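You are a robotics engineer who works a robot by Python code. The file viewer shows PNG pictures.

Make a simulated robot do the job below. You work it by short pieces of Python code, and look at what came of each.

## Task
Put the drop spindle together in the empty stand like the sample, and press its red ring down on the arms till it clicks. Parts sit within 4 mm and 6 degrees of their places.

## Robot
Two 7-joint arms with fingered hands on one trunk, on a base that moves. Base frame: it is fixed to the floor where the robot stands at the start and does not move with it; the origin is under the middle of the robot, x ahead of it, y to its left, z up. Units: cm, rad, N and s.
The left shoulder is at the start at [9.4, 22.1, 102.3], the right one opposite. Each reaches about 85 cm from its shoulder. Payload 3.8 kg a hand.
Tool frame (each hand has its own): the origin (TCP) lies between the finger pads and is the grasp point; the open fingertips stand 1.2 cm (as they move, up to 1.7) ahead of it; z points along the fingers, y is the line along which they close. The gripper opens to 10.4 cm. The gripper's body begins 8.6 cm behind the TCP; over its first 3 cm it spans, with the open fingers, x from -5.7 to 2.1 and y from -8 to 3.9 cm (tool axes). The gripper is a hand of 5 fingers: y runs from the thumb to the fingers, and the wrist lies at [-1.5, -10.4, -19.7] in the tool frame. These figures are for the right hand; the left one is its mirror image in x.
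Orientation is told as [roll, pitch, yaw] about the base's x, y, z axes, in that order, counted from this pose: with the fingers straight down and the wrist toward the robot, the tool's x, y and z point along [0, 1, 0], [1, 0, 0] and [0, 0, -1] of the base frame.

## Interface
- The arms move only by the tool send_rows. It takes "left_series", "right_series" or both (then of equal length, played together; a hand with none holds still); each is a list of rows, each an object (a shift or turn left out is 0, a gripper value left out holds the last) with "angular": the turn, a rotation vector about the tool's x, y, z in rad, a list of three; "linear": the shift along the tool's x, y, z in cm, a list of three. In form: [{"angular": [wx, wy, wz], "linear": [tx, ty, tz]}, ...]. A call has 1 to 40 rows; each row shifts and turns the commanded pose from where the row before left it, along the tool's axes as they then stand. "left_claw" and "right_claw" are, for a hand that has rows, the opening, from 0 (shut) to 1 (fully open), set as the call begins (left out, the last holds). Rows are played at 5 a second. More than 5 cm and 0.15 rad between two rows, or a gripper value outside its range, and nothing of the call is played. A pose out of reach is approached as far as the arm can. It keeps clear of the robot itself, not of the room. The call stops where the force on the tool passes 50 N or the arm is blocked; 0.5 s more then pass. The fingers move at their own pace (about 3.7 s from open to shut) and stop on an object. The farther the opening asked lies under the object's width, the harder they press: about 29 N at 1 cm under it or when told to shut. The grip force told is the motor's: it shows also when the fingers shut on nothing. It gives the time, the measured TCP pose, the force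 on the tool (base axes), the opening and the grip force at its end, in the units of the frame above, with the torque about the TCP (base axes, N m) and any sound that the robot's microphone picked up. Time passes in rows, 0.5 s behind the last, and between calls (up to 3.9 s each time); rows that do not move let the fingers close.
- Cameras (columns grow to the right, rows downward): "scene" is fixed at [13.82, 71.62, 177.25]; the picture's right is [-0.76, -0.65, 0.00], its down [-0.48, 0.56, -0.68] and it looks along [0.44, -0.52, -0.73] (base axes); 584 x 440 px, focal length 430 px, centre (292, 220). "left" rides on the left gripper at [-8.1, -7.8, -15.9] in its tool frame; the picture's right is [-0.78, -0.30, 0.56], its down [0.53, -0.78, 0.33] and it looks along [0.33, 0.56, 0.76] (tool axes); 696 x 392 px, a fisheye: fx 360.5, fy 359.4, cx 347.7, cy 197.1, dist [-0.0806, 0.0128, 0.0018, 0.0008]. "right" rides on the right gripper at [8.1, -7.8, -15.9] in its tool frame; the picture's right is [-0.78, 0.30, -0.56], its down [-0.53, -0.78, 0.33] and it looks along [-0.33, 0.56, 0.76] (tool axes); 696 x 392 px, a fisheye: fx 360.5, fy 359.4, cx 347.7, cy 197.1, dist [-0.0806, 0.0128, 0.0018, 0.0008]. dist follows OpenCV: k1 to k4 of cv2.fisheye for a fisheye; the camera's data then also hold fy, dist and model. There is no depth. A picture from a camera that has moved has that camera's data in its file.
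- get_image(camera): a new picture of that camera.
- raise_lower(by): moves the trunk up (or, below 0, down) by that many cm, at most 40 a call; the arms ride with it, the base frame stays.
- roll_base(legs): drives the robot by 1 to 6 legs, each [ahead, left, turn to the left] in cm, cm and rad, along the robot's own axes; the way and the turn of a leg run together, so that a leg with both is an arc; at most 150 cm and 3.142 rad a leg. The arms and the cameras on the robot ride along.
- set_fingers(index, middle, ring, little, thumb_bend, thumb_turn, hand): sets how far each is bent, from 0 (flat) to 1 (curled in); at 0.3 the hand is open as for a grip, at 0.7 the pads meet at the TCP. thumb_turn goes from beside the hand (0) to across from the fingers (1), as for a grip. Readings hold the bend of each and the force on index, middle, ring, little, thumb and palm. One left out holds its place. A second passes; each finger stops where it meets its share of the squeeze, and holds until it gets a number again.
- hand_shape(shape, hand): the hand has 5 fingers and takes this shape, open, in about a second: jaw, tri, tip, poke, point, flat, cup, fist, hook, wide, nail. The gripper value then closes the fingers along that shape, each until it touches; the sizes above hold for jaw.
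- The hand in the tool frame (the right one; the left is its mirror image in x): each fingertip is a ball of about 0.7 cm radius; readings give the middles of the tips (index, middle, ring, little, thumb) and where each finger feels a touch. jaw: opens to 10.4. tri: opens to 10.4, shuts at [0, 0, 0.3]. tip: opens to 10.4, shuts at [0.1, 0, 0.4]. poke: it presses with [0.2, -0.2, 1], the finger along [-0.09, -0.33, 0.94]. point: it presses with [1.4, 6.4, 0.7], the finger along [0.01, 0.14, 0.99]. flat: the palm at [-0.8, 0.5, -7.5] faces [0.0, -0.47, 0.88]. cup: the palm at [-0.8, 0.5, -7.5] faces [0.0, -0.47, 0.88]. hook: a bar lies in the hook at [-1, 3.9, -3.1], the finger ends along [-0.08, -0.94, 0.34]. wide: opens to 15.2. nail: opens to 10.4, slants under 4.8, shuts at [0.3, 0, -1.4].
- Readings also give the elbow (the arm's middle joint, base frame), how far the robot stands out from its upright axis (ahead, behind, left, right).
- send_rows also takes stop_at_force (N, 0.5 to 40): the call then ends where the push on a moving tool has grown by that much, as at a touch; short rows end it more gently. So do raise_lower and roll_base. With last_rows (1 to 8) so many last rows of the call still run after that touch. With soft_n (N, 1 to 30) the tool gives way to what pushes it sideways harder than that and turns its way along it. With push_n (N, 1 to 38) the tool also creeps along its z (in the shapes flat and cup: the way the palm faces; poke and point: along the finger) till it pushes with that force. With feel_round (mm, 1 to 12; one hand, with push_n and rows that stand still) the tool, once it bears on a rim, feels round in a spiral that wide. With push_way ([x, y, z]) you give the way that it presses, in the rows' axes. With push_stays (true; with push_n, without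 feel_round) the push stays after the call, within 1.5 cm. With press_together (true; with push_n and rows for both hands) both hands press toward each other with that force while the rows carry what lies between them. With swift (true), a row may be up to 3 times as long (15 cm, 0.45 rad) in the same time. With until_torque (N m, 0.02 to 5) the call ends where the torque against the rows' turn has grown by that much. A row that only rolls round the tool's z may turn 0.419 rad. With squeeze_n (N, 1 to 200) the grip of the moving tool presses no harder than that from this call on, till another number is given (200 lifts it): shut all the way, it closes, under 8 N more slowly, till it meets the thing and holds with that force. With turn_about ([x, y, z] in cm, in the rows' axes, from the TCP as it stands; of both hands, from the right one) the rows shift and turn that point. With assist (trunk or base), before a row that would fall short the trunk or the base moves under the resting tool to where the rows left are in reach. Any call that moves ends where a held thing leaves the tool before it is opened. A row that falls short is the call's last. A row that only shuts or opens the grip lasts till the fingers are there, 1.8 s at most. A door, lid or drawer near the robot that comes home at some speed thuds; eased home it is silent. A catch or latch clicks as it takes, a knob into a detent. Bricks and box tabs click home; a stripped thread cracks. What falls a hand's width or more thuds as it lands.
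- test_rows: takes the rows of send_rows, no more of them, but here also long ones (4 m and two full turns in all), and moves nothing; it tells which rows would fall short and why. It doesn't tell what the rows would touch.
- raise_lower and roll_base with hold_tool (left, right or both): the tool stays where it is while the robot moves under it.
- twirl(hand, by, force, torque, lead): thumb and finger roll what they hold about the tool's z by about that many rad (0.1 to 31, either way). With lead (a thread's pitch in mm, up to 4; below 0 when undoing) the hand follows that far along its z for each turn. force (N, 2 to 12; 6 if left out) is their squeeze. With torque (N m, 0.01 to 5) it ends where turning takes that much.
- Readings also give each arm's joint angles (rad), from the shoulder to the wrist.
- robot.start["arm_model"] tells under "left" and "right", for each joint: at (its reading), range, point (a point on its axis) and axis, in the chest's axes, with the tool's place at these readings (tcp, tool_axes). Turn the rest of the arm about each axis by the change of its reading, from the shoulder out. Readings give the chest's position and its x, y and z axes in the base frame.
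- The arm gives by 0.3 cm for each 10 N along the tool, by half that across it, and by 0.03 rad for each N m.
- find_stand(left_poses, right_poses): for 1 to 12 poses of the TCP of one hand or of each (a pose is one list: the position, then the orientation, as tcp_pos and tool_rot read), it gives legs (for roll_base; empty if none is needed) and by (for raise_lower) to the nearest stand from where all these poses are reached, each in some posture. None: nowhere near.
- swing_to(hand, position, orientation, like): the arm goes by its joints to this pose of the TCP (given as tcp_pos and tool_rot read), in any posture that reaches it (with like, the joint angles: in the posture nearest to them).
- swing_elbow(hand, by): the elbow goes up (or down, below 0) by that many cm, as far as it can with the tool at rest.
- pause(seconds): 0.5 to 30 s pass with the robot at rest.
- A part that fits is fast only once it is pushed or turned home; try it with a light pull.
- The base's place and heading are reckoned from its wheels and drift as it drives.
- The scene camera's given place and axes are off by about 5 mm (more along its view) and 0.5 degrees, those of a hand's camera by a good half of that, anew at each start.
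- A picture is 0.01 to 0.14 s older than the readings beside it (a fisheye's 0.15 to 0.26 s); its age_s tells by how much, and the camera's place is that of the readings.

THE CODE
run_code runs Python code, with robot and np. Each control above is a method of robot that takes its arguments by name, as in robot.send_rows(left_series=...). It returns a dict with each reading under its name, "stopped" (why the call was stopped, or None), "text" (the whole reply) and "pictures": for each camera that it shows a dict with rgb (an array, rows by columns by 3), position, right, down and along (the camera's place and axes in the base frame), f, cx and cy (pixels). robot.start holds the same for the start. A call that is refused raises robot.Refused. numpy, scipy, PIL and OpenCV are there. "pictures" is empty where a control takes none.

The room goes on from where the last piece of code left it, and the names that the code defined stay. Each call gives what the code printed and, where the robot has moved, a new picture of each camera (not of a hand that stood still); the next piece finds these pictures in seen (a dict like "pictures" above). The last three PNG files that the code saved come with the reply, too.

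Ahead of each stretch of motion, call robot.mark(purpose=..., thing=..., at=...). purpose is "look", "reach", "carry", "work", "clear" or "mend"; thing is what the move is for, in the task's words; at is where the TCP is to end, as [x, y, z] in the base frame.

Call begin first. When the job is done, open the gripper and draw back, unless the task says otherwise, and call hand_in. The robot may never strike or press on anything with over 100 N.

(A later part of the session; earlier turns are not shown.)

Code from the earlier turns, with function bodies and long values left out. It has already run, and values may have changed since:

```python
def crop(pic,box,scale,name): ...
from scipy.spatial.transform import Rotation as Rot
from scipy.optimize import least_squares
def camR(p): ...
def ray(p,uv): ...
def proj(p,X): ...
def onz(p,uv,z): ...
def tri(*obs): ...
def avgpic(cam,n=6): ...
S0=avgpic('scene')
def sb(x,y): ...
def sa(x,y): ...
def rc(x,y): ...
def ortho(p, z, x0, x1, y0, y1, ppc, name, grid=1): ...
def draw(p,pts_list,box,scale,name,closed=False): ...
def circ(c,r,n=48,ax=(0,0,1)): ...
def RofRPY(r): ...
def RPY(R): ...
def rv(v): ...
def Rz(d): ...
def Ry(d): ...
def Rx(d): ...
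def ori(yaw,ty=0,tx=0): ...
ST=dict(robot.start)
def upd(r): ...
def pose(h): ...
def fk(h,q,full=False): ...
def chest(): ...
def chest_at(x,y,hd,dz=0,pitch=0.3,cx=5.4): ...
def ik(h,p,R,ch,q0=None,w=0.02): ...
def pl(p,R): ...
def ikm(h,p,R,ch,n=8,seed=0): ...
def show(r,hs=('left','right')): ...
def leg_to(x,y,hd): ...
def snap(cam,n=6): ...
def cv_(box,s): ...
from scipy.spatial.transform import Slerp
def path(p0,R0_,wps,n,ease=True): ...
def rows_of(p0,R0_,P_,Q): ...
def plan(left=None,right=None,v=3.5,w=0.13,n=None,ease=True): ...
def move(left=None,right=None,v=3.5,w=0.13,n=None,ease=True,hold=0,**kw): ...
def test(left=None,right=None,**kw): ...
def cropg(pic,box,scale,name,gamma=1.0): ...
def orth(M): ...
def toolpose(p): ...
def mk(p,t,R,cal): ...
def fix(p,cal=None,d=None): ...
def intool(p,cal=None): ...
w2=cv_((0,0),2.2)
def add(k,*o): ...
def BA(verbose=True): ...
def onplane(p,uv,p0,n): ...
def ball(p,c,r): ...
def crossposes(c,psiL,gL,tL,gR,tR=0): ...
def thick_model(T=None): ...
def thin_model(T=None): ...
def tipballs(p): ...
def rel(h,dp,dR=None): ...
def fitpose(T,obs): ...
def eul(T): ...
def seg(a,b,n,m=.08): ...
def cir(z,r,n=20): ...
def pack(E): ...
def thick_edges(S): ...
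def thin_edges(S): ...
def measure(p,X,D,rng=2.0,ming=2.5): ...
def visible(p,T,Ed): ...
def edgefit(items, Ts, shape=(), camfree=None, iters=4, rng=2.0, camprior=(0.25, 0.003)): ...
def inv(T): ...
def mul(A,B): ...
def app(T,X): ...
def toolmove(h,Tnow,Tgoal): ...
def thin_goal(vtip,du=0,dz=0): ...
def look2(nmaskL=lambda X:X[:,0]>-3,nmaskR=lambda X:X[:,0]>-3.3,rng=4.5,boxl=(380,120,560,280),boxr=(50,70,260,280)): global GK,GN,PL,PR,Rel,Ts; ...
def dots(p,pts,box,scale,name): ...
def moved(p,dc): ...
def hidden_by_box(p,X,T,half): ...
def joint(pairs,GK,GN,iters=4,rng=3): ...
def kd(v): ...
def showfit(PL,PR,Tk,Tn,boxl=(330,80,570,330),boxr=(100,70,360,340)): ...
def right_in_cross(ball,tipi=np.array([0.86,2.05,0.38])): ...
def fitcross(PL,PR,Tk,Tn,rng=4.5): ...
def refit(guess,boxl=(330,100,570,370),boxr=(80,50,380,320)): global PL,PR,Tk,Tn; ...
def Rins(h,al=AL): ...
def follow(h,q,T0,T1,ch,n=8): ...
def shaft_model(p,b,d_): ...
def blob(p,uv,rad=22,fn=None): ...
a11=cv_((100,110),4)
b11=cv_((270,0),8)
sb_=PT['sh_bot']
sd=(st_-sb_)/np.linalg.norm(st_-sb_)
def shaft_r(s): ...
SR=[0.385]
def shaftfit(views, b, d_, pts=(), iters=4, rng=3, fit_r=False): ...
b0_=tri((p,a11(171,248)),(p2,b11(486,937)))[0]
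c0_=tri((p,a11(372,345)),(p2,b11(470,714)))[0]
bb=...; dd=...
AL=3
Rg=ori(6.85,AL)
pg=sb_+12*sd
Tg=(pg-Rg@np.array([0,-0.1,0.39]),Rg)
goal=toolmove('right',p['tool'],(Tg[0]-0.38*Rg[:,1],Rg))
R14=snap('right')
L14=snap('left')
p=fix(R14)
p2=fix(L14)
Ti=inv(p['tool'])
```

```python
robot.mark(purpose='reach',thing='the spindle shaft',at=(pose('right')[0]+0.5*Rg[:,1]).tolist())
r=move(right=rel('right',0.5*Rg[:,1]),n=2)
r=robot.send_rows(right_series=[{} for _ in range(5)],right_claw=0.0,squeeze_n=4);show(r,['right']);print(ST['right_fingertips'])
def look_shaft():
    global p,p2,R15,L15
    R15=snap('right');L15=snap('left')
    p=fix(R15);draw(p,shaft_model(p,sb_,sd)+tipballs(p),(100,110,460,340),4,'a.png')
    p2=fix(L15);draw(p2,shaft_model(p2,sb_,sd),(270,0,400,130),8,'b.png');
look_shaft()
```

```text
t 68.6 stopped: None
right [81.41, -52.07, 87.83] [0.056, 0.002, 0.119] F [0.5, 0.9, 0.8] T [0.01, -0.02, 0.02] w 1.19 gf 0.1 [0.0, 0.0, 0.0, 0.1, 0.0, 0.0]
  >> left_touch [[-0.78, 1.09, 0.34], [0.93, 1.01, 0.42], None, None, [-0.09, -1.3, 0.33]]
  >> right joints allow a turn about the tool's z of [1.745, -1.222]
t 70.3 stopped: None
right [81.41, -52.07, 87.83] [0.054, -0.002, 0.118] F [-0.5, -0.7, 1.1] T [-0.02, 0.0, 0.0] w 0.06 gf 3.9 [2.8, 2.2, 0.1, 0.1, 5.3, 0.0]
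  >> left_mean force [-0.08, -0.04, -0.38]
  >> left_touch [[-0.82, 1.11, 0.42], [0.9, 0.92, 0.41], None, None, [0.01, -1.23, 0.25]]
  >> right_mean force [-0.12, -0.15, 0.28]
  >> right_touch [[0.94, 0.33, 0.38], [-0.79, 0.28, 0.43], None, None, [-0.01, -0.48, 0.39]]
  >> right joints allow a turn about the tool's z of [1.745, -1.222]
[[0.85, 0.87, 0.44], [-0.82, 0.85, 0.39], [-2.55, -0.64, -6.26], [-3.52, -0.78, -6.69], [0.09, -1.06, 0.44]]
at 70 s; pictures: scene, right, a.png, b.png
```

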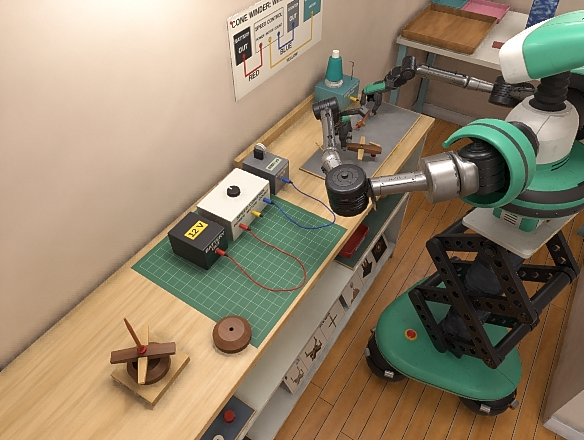

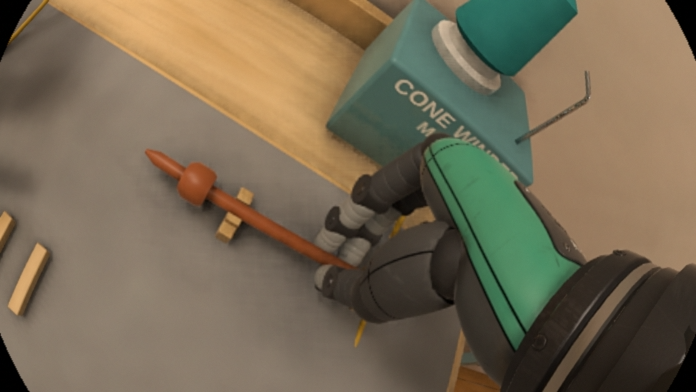

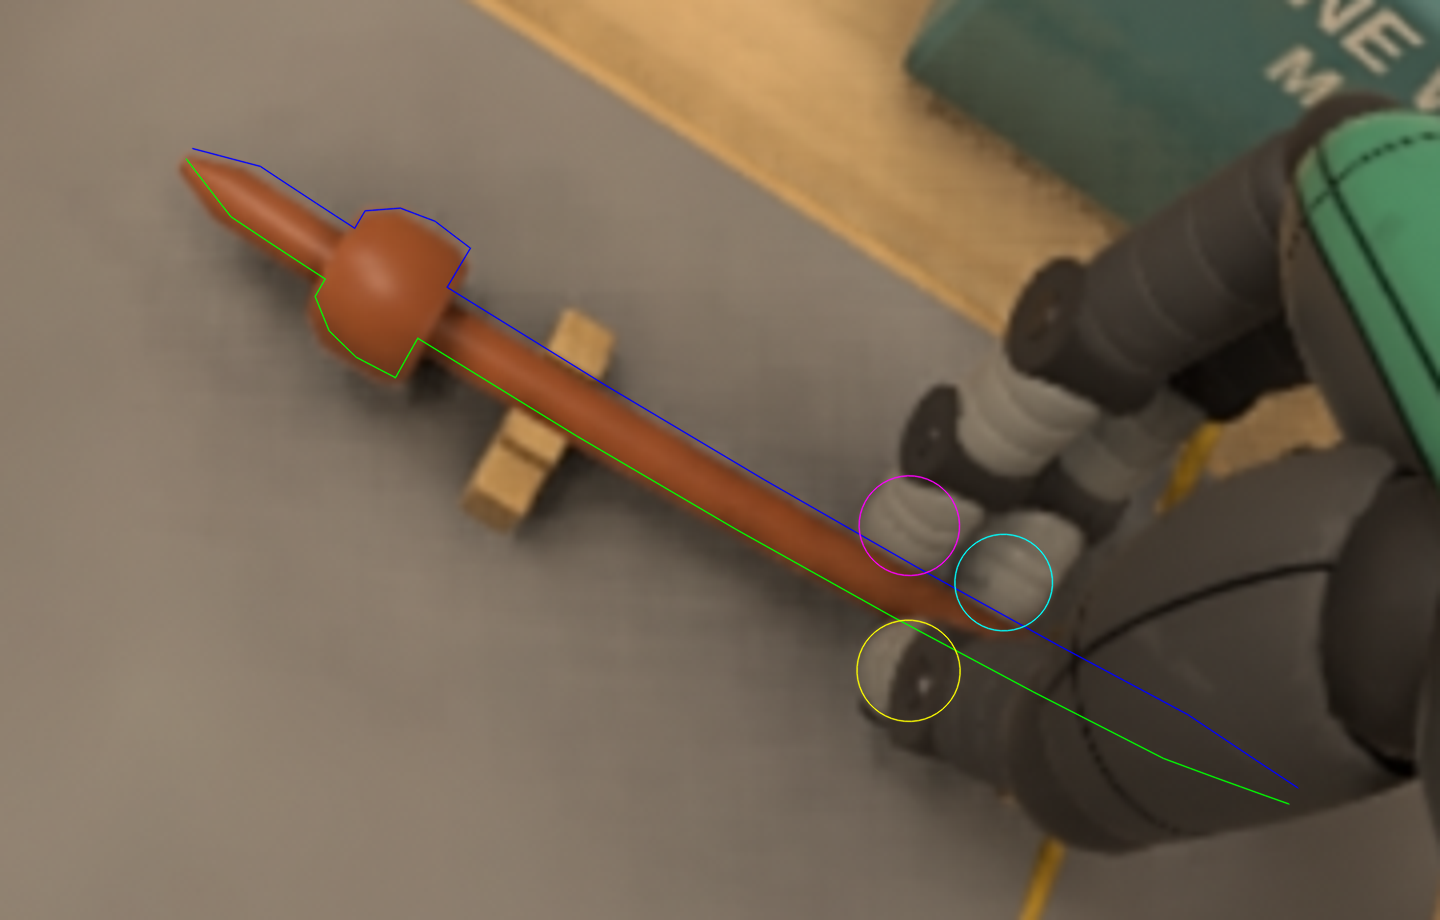

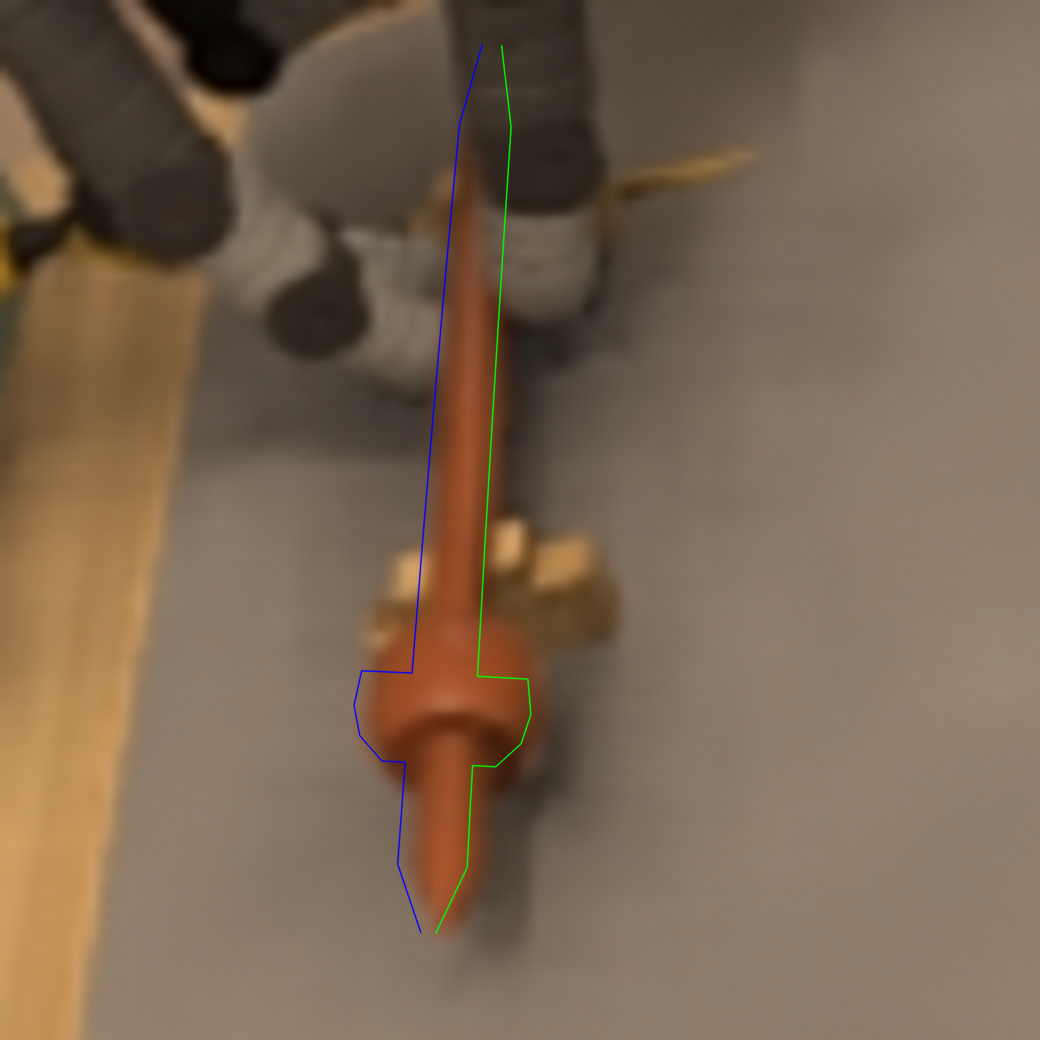

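```python
def baseT(x,y,h): return (np.array([x,y,0.]),rv([0,0,h]))
B_now=baseT(*ST['robot x, y, heading']);B_fin=baseT(9,22,np.radians(6)); back=mul(B_now,inv(B_fin))
HS=20
gR=mul(back,(np.array([54.5,42,103.5]),Rins(HS,AL))); gL=mul(back,(np.array([50.5,59.5,99.]),ori(-44,-12)))
robot.mark(purpose='carry',thing='the spindle shaft and the crossed arms to the empty stand',at=[56.2,43.6,97.5])
r=move(right=rel('right',[0,0,4.0]),v=0.9);print(ST['right_fingertips'])
look_shaft()
p0,R0_=pose('right');Rm=Slerp([0,1],Rot.from_matrix([R0_,gR[1]]))(0.4).as_matrix();pm=p0+0.4*(gR[0]-p0);pm[2]=99.5
wR=[(pm,Rm),gR]
P_,Q=path(p0,R0_,wR,20)
print('bottom',np.array([a_+B@[12,0,1] for a_,B in zip(P_,Q)])[::2]);print('cam z',np.array([(a_+B@[8.1,-7.8,-15.9])[2] for a_,B in zip(P_,Q)]).min())
print(gL[0],gR[0]);test(left=gL,right=wR,v=2.2,w=0.12)
```

```text
t 72.0 stopped: None
right [81.46, -52.13, 91.81] [0.055, -0.001, 0.118] F [0.0, -0.3, -0.8] T [0.02, -0.01, -0.01] w 0.06 gf 4.2 [2.7, 2.4, 0.1, 0.1, 5.2, 0.1]
  >> left_touch [[-0.74, 1.12, 0.46], [1.02, 1.01, 0.41], None, None, [0.17, -1.29, 0.32]]
  >> right_touch [[0.91, 0.27, 0.46], [-0.75, 0.28, 0.48], None, None, [-0.03, -0.49, 0.38]]
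  >> right joints allow a turn about the tool's z of [1.745, -1.222]
[[0.85, 0.87, 0.44], [-0.82, 0.85, 0.39], [-2.55, -0.64, -6.26], [-3.52, -0.78, -6.69], [0.09, -1.06, 0.44]]
bottom [[ 79.679 -39.818  91.606]
 [ 77.934 -38.125  92.203]
 [ 75.443 -35.752  92.834]
 [ 73.38  -33.755  92.95 ]
 [ 71.789 -32.068  92.476]
 [ 70.685 -30.608  91.978]
 [ 70.053 -29.274  91.646]
 [ 69.849 -27.961  91.474]
 [ 70.007 -26.564  91.436]
 [ 70.25  -25.603  91.458]]
cam z 96.24324247275075
[71.142 -7.51  99.   ] [ 69.94  -25.421 103.5  ]
every row is in reach
left fingertips at the last pose, as now bent (base frame): [[71.2, -9.2, 98.9], [72.7, -8.4, 98.5], [74.3, -5.3, 105.0], [75.3, -4.5, 105.2], [70.3, -5.9, 98.9]]
right fingertips at the last pose, as now bent (base frame): [[70.2, -24.6, 102.4], [70.4, -24.6, 104.1], [63.8, -26.3, 106.2], [63.4, -26.4, 107.3], [70.3, -26.5, 103.3]]
at 72 s; pictures: scene, right, a.png, b.png
```

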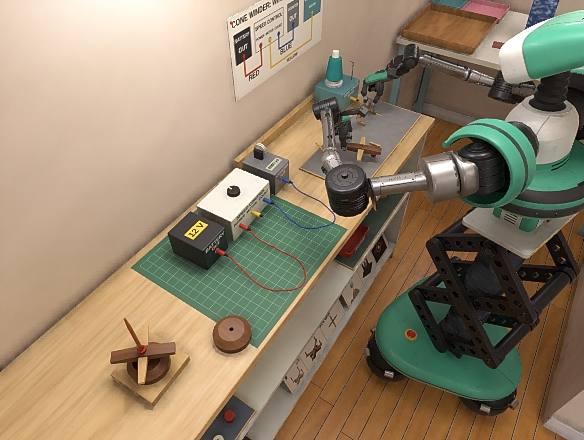

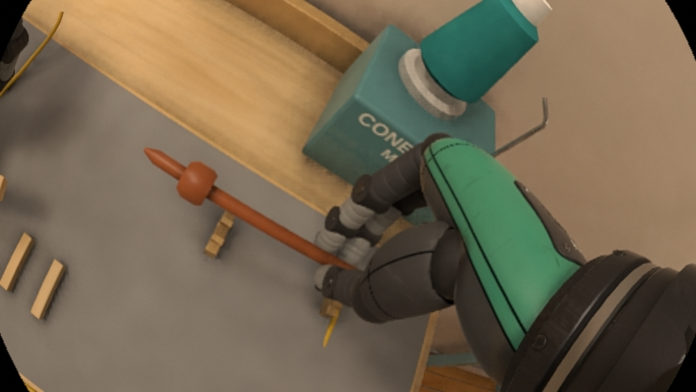

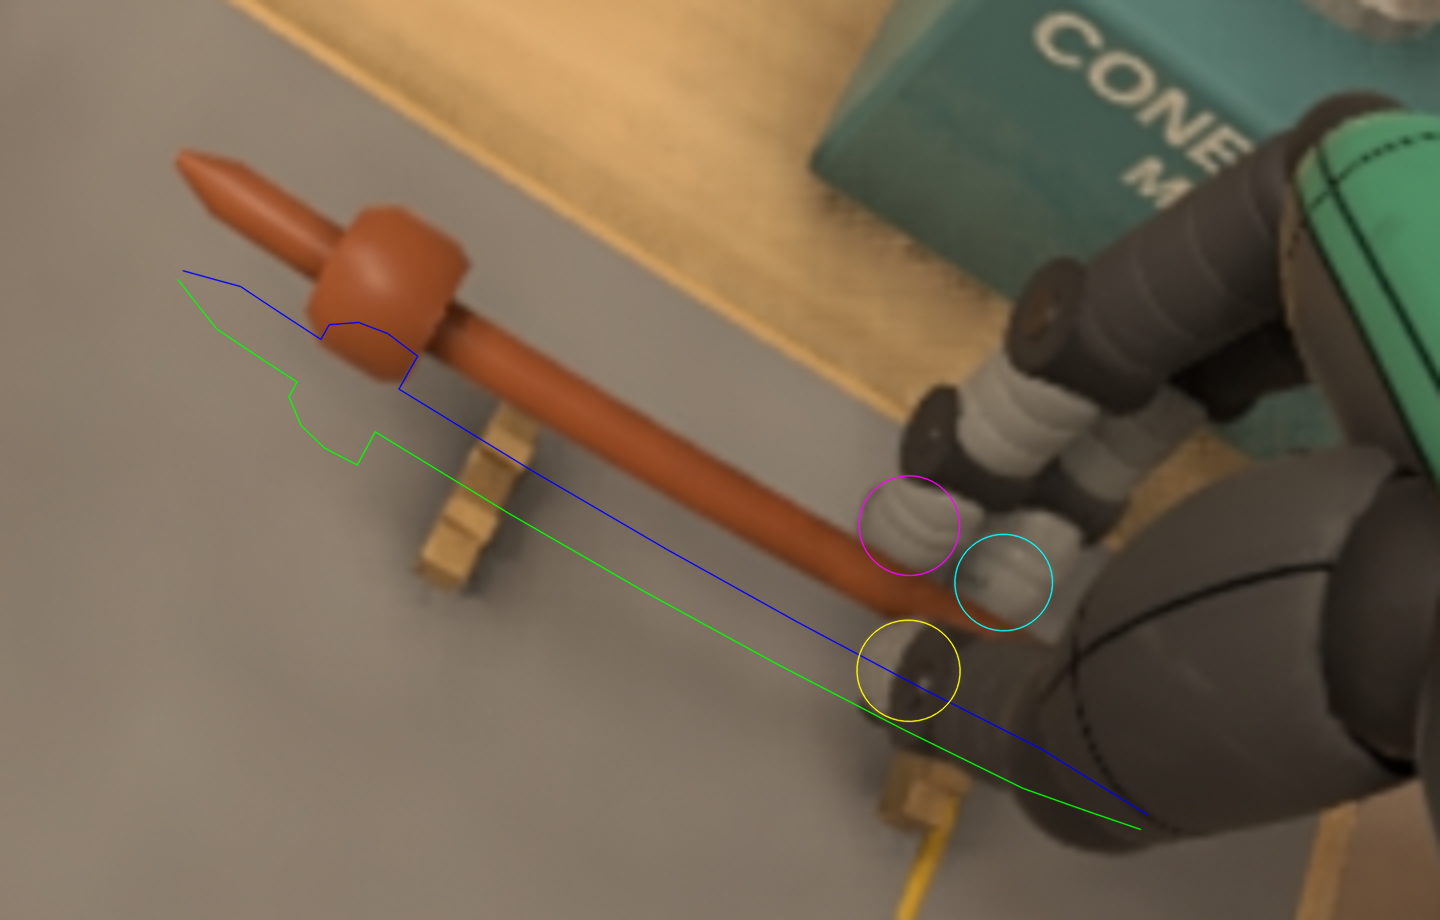

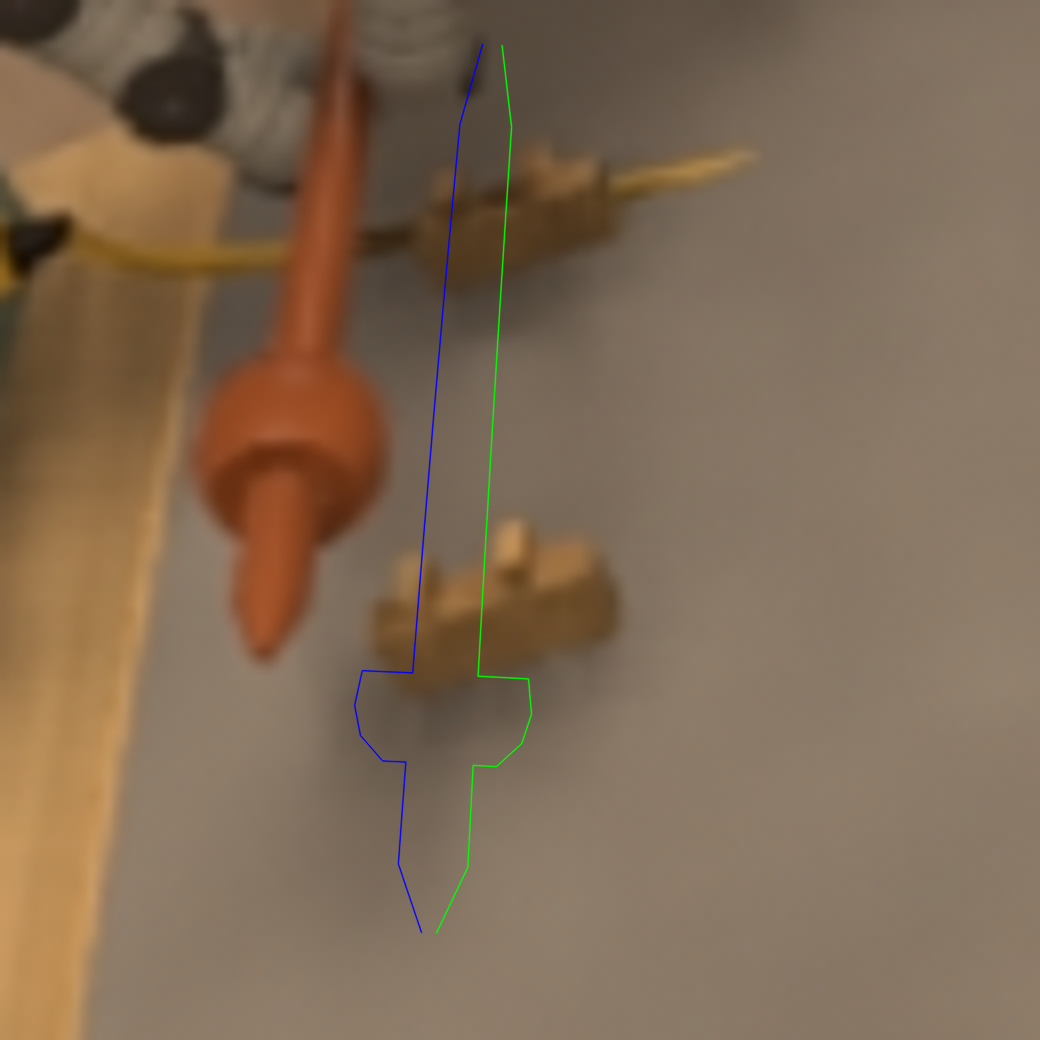

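```python
r=move(left=gL,right=wR,v=2.2,w=0.12)
assert r['stopped'] is None and ST['right_finger forces'][4]>3
r=robot.roll_base(legs=[leg_to(9,22,6)]);show(r);print(ST['robot x, y, heading'])
R16=snap('right');L16=snap('left');S16=snap('scene')
crop(R16,(0,0,696,392),2.2,'a.png');crop(L16,(0,0,696,392),2.2,'b.png')
```

```text
t 76.7 stopped: None
left [71.17, -7.44, 99.0] [-0.21, 0.0, -1.064] F [-0.1, 0.0, 0.2] T [0.05, -0.02, 0.0] w 1.71 gf 21.9 [8.8, 12.2, 0.0, 0.1, 20.8, 0.0]
right [69.79, -25.38, 103.42] [-1.52, 0.003, 1.633] F [1.3, -0.5, 0.9] T [-0.02, -0.01, 0.01] w 0.05 gf 3.9 [2.5, 2.4, 0.1, 0.0, 5.0, 0.0]
  >> left_touch [[-0.76, 1.06, 0.38], [1.0, 0.98, 0.4], None, None, [0.12, -1.33, 0.27]]
  >> right_touch [[0.94, 0.27, 0.51], [-0.85, 0.39, 0.36], None, None, [0.03, -0.51, 0.38]]
  >> left joints allow a turn about the tool's z of [2.269, -3.665]
  >> right joints allow a turn about the tool's z of [2.269, -2.793]
t 81.3 stopped: None
left [50.59, 59.27, 98.98] [-0.21, 0.001, -0.764] F [0.0, -1.0, -0.4] T [0.02, 0.0, 0.0] w 1.71 gf 21.4 [9.6, 9.5, 0.0, 0.1, 19.2, 0.0]
right [54.57, 41.97, 103.46] [-1.521, 0.002, 1.932] F [-0.3, 0.2, -0.4] T [-0.01, -0.02, 0.01] w 0.21 gf 4.4 [2.9, 2.7, 0.1, 0.0, 5.5, 0.1]
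  >> left_touch [[-0.88, 0.99, 0.38], [0.83, 0.92, 0.37], None, None, [0.01, -1.39, 0.28]]
  >> right_touch [[0.77, 0.21, 0.39], [-0.91, 0.29, 0.48], None, None, [0.03, -0.46, 0.27]]
[9.63, 21.53, 0.107]
at 81 s; pictures: scene, right, left, a.png, b.png
```

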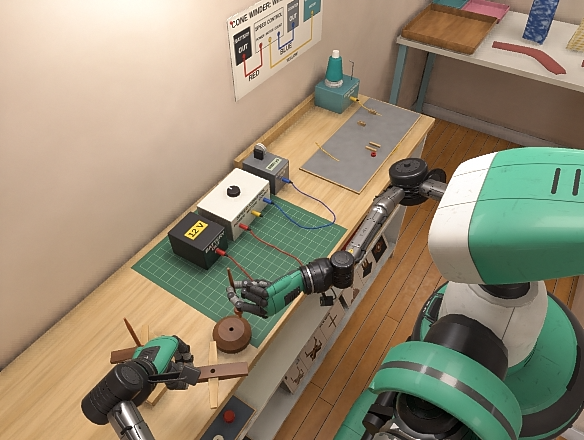

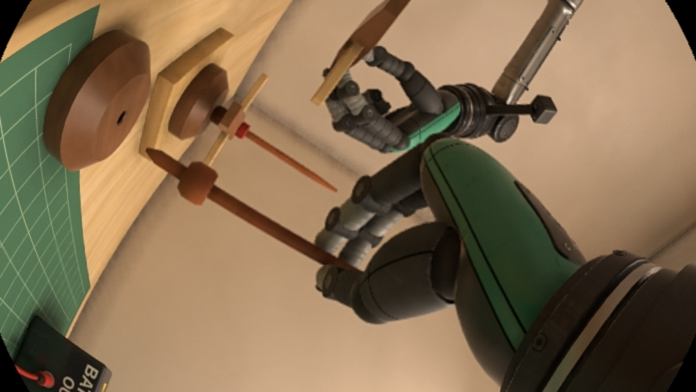

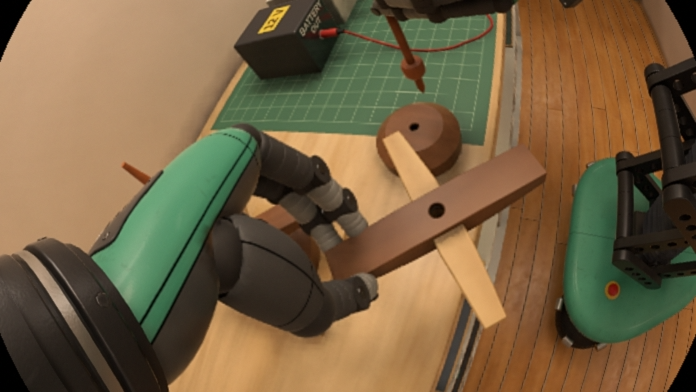

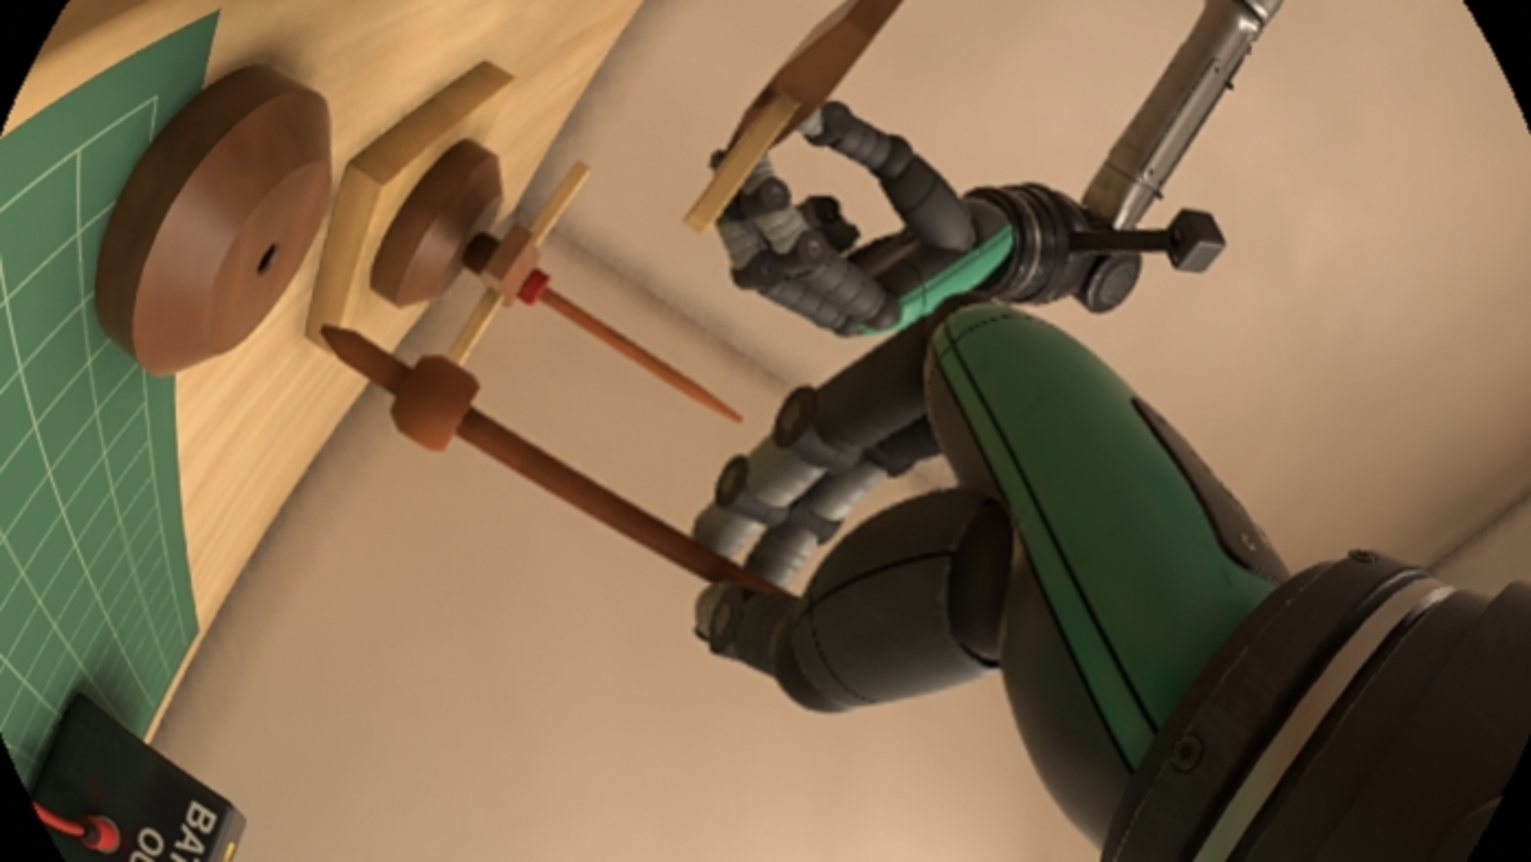

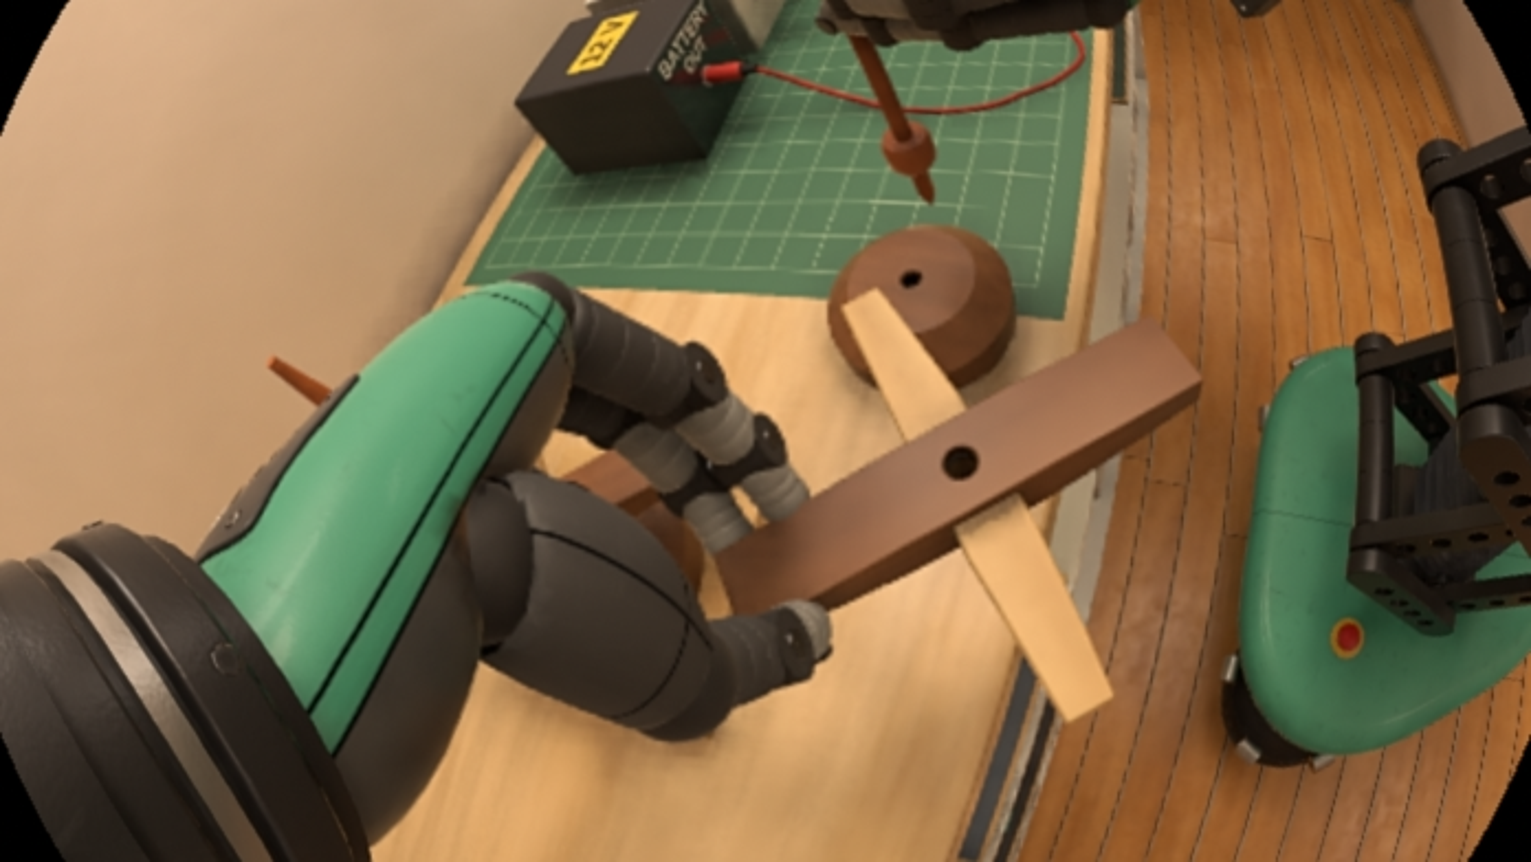

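```python
cropg(R16,(95,60,345,220),6,'a.png',.8);cropg(L16,(370,10,470,150),8,'b.png',.8);cropg(S16,(205,260,275,360),10,'c.png',.8)
```

```text
at 81 s; pictures: a.png, b.png, c.png
```

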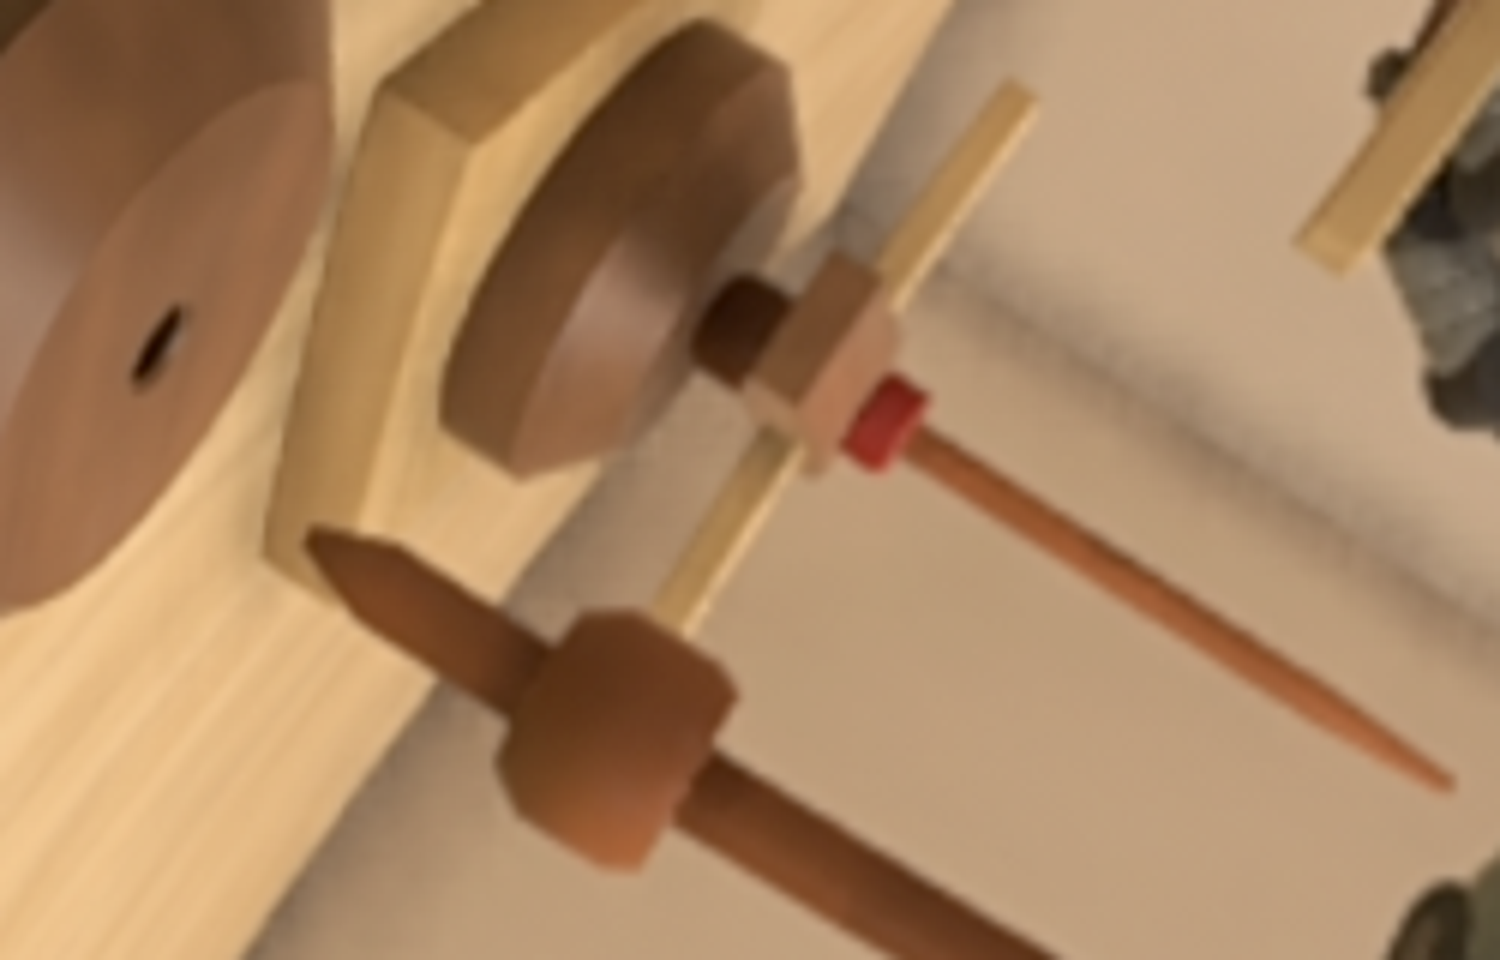

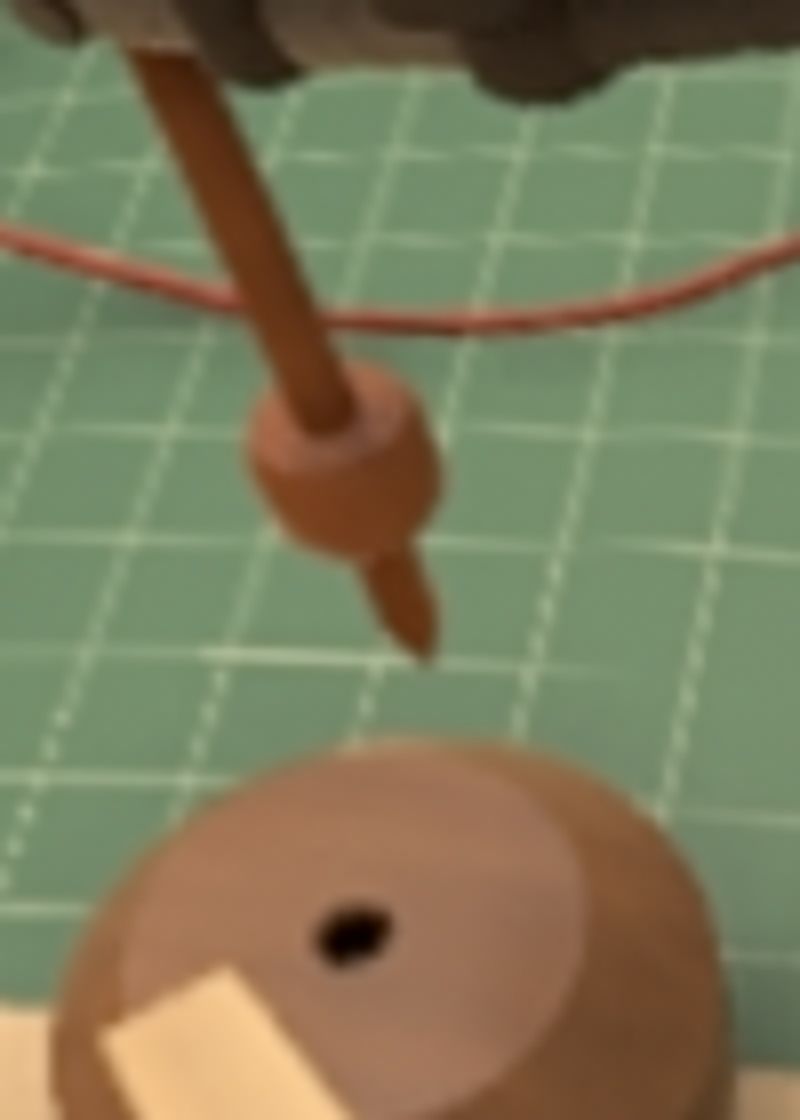

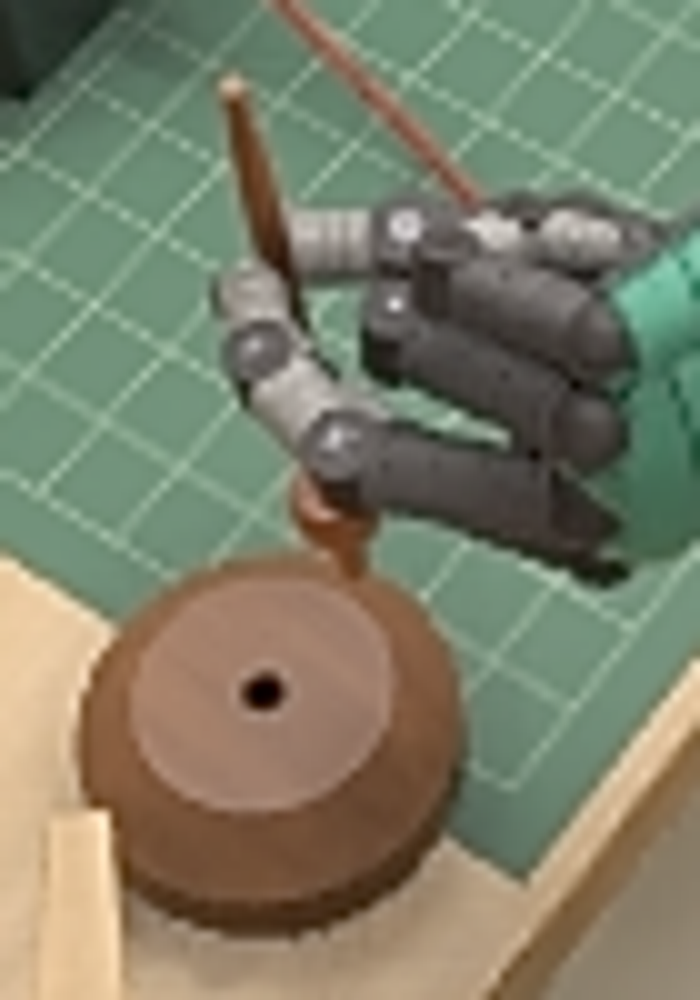

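```python
a16=cv_((95,60),6);b16=cv_((370,10),8)
pR,pL_=fix(R16),fix(L16)
Hh=tri((pR,a16(161,348)),(pL_,b16(354,936)));Bb=tri((pR,a16(309,536)),(pL_,b16(427,661)));print(Hh,Bb)
print('sample tip',tri((pR,a16(1453,786)),(pL_,w2(272,362))))
print('mat corner',tri((pR,w2(221,8)),(pL_,w2(1064,319))),tri((pR,w2(198,633)),(pL_,w2(466,285))))
bb,dd=shaftfit([(pR,np.r_[np.arange(1.1,2.3,.25),np.arange(4.6,10.3,.25)]),(pL_,np.r_[np.arange(1.0,1.6,.2),np.arange(5.4,9,.2)])],Bb[0],[0,0,1],pts=[(pR,0,a16(309,536)),(pL_,0,b16(427,661))],fit_r=True,rng=4)
print('in tool',app(inv(pR['tool']),bb+12*dd))
def ringfit(views,c,r_,rng=3):
    c=np.array(c,float);X,D=cir(0,1,60)
    for it in range(4):
        M=[measure(p,c+r_*X,D,rng if it<2 else 1.3,ming=3) for p in views]
        s=least_squares(lambda x:np.concatenate([np.sum((proj(p,x[:3]+x[3]*X)-m)*nv,1)[g_]/.3 for p,(m,nv,g_) in zip(views,M)]),np.r_[c,r_],loss='soft_l1'); c,r_=s.x[:3],s.x[3]
    print('circle',c,r_,np.median(np.abs(s.fun))*.3);return c,r_
cS,rS=ringfit([pR,pL_],Hh[0],2.9)
draw(pR,shaft_model(pR,bb,dd)+[circ(cS,rS),circ(cS,.45)],(40,20,345,280),4,'a.png');draw(pL_,shaft_model(pL_,bb,dd)+[circ(cS,rS),circ(cS,.45)],(370,10,470,170),7,'b.png');
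print([onz(S0,(100+x/10,310+y/10),92.8) for x,y in ((112,418),(108,515),(752,322),(753,420))])
```

```text
(array([55.966, 43.811, 88.268]), [array([-0.1, -1.5]), array([-0.6, -0.7])]) (array([54.904, 41.78 , 91.427]), [array([-0.3, -1.8]), array([-0.6, -0.8])])
sample tip (array([ 63.55 ,  60.868, 106.86 ]), [array([-0.3, -0.7]), array([-0.6, -1.2])])
mat corner (array([49.376, 42.339, 85.168]), [array([ 0.1, -0.6]), array([-0.3, -0.2])]) (array([90.71 , 47.304, 84.994]), [array([-0.4, -0.9]), array([-0.3, -0.7])])
n 108 med 0.09583878923810522 dr -0.012513736839920853 b [54.913 41.691 91.496] d [0.014 0.023 1.   ]
in tool [-0.028 -0.1    0.439]
circle [56.001 43.753 88.344] 2.9780681544399434 0.18843860999631165
[array([69.159, 65.069, 92.8  ]), array([67.383, 66.335, 92.8  ]), array([60.724, 54.988, 92.8  ]), array([58.96 , 56.386, 92.8  ])]
at 81 s; pictures: a.png, b.png
```

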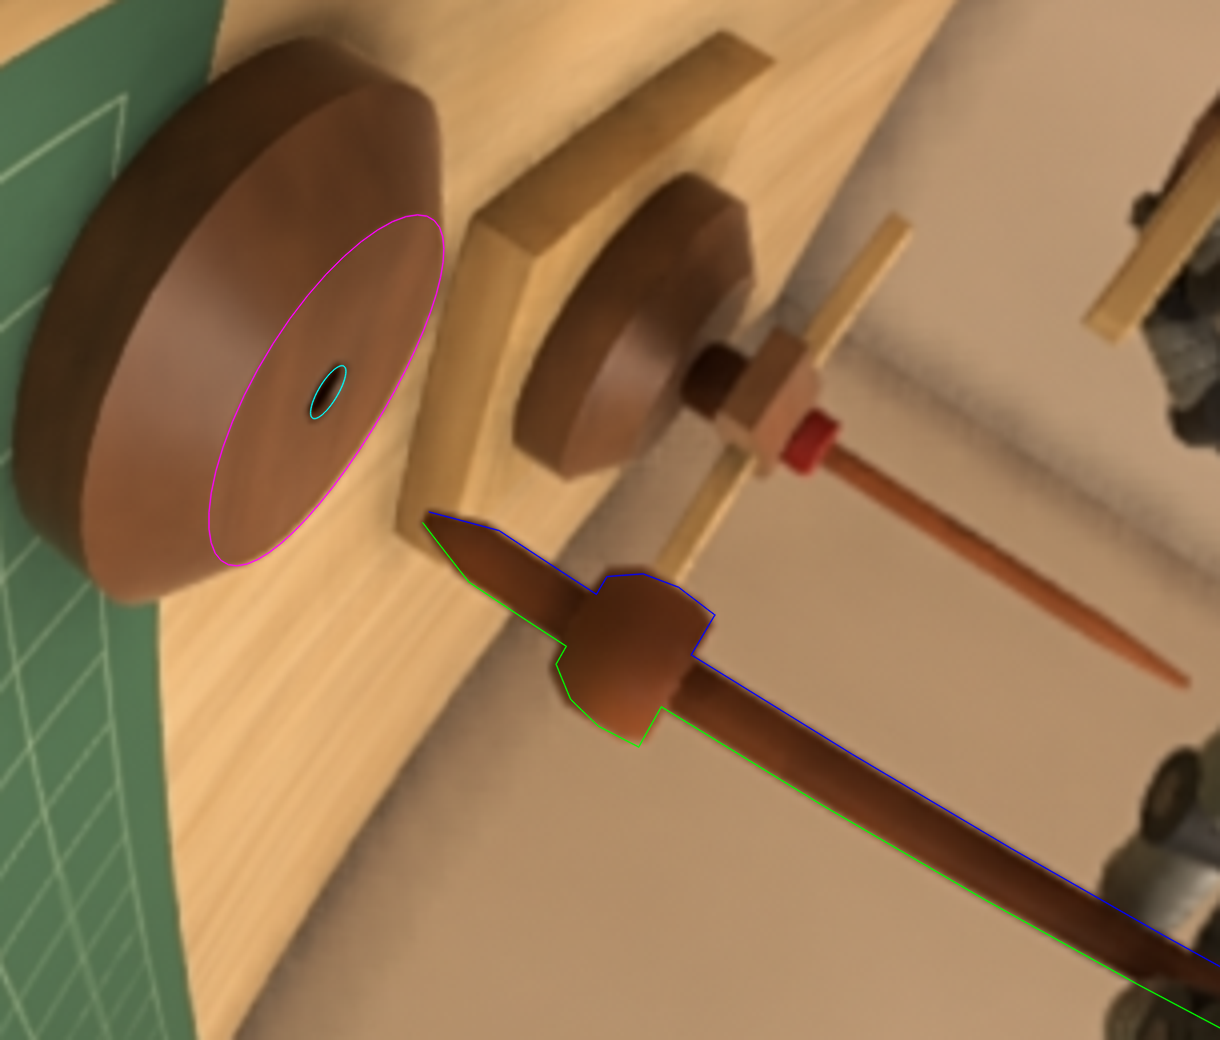

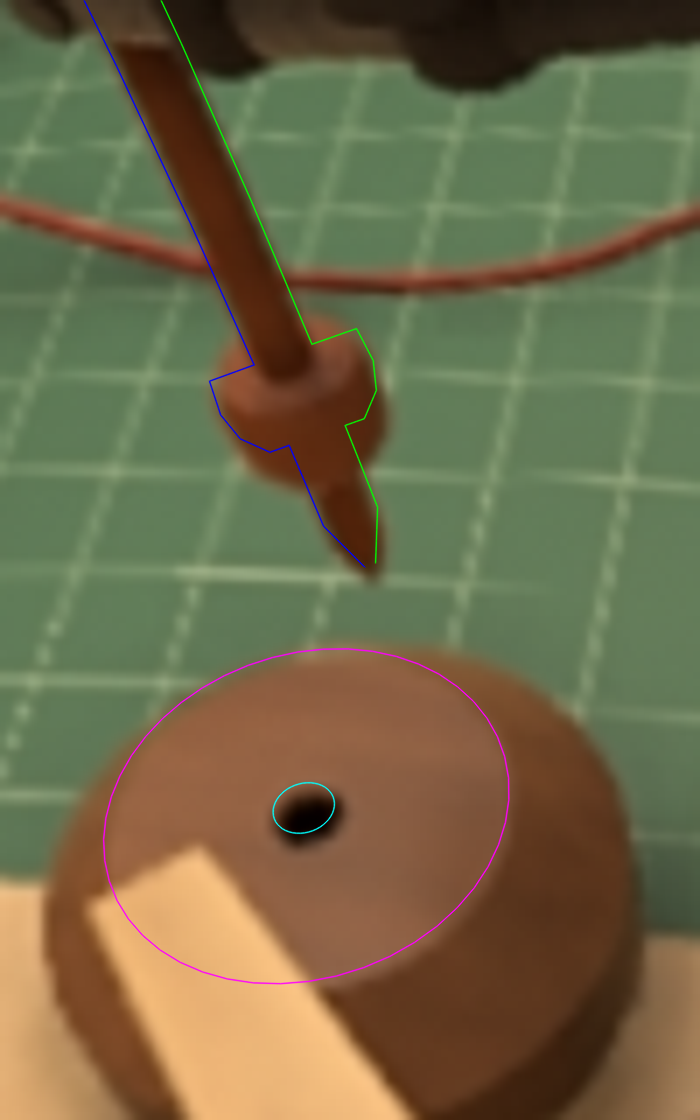

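```python
GS=(app(inv(pR['tool']),bb),pR['tool'][1].T@dd)
dR=rv(np.cross(dd,[0,0,1.])); newb=bb+np.array([1.07,2.04,-3.16+0.5])
Rn=dR@pR['tool'][1]; goal=toolmove('right',pR['tool'],(newb-Rn@GS[0],Rn))
robot.mark(purpose='carry',thing='the spindle shaft into the empty stand',at=(goal[0]-[0,0,3]).tolist())
r=move(right=goal,v=0.7)
R17=snap('right');L17=snap('left');pR,pL_=fix(R17),fix(L17)
bp=app(pR['tool'],GS[0]);u1=proj(pR,bp).astype(int);u2=proj(pL_,bp).astype(int);print(bp,u1,u2)
bx1=(u1[0]-50,u1[1]-55,u1[0]+70,u1[1]+60);bx2=(u2[0]-40,u2[1]-50,u2[0]+40,u2[1]+35)
cropg(R17,bx1,9,'a.png',.7);cropg(L17,bx2,12,'b.png',.7)
```

```text
t 83.0 stopped: None
right [55.41, 43.65, 100.76] [-1.539, -0.014, 1.931] F [0.0, 0.1, 0.0] T [-0.02, 0.02, -0.02] w 0.26 gf 3.7 [2.8, 2.6, 0.0, 0.0, 5.6, 0.0]
  >> left_touch [[-0.93, 1.0, 0.37], [0.86, 1.0, 0.42], None, None, [0.05, -1.43, 0.25]]
  >> right_touch [[0.72, 0.24, 0.44], [-0.87, 0.24, 0.4], None, None, [-0.03, -0.49, 0.28]]
  >> right joints allow a turn about the tool's z of [2.094, -2.793]
[55.838 43.744 88.77 ] [146 149] [413 122]
at 83 s; pictures: scene, right, a.png, b.png
```

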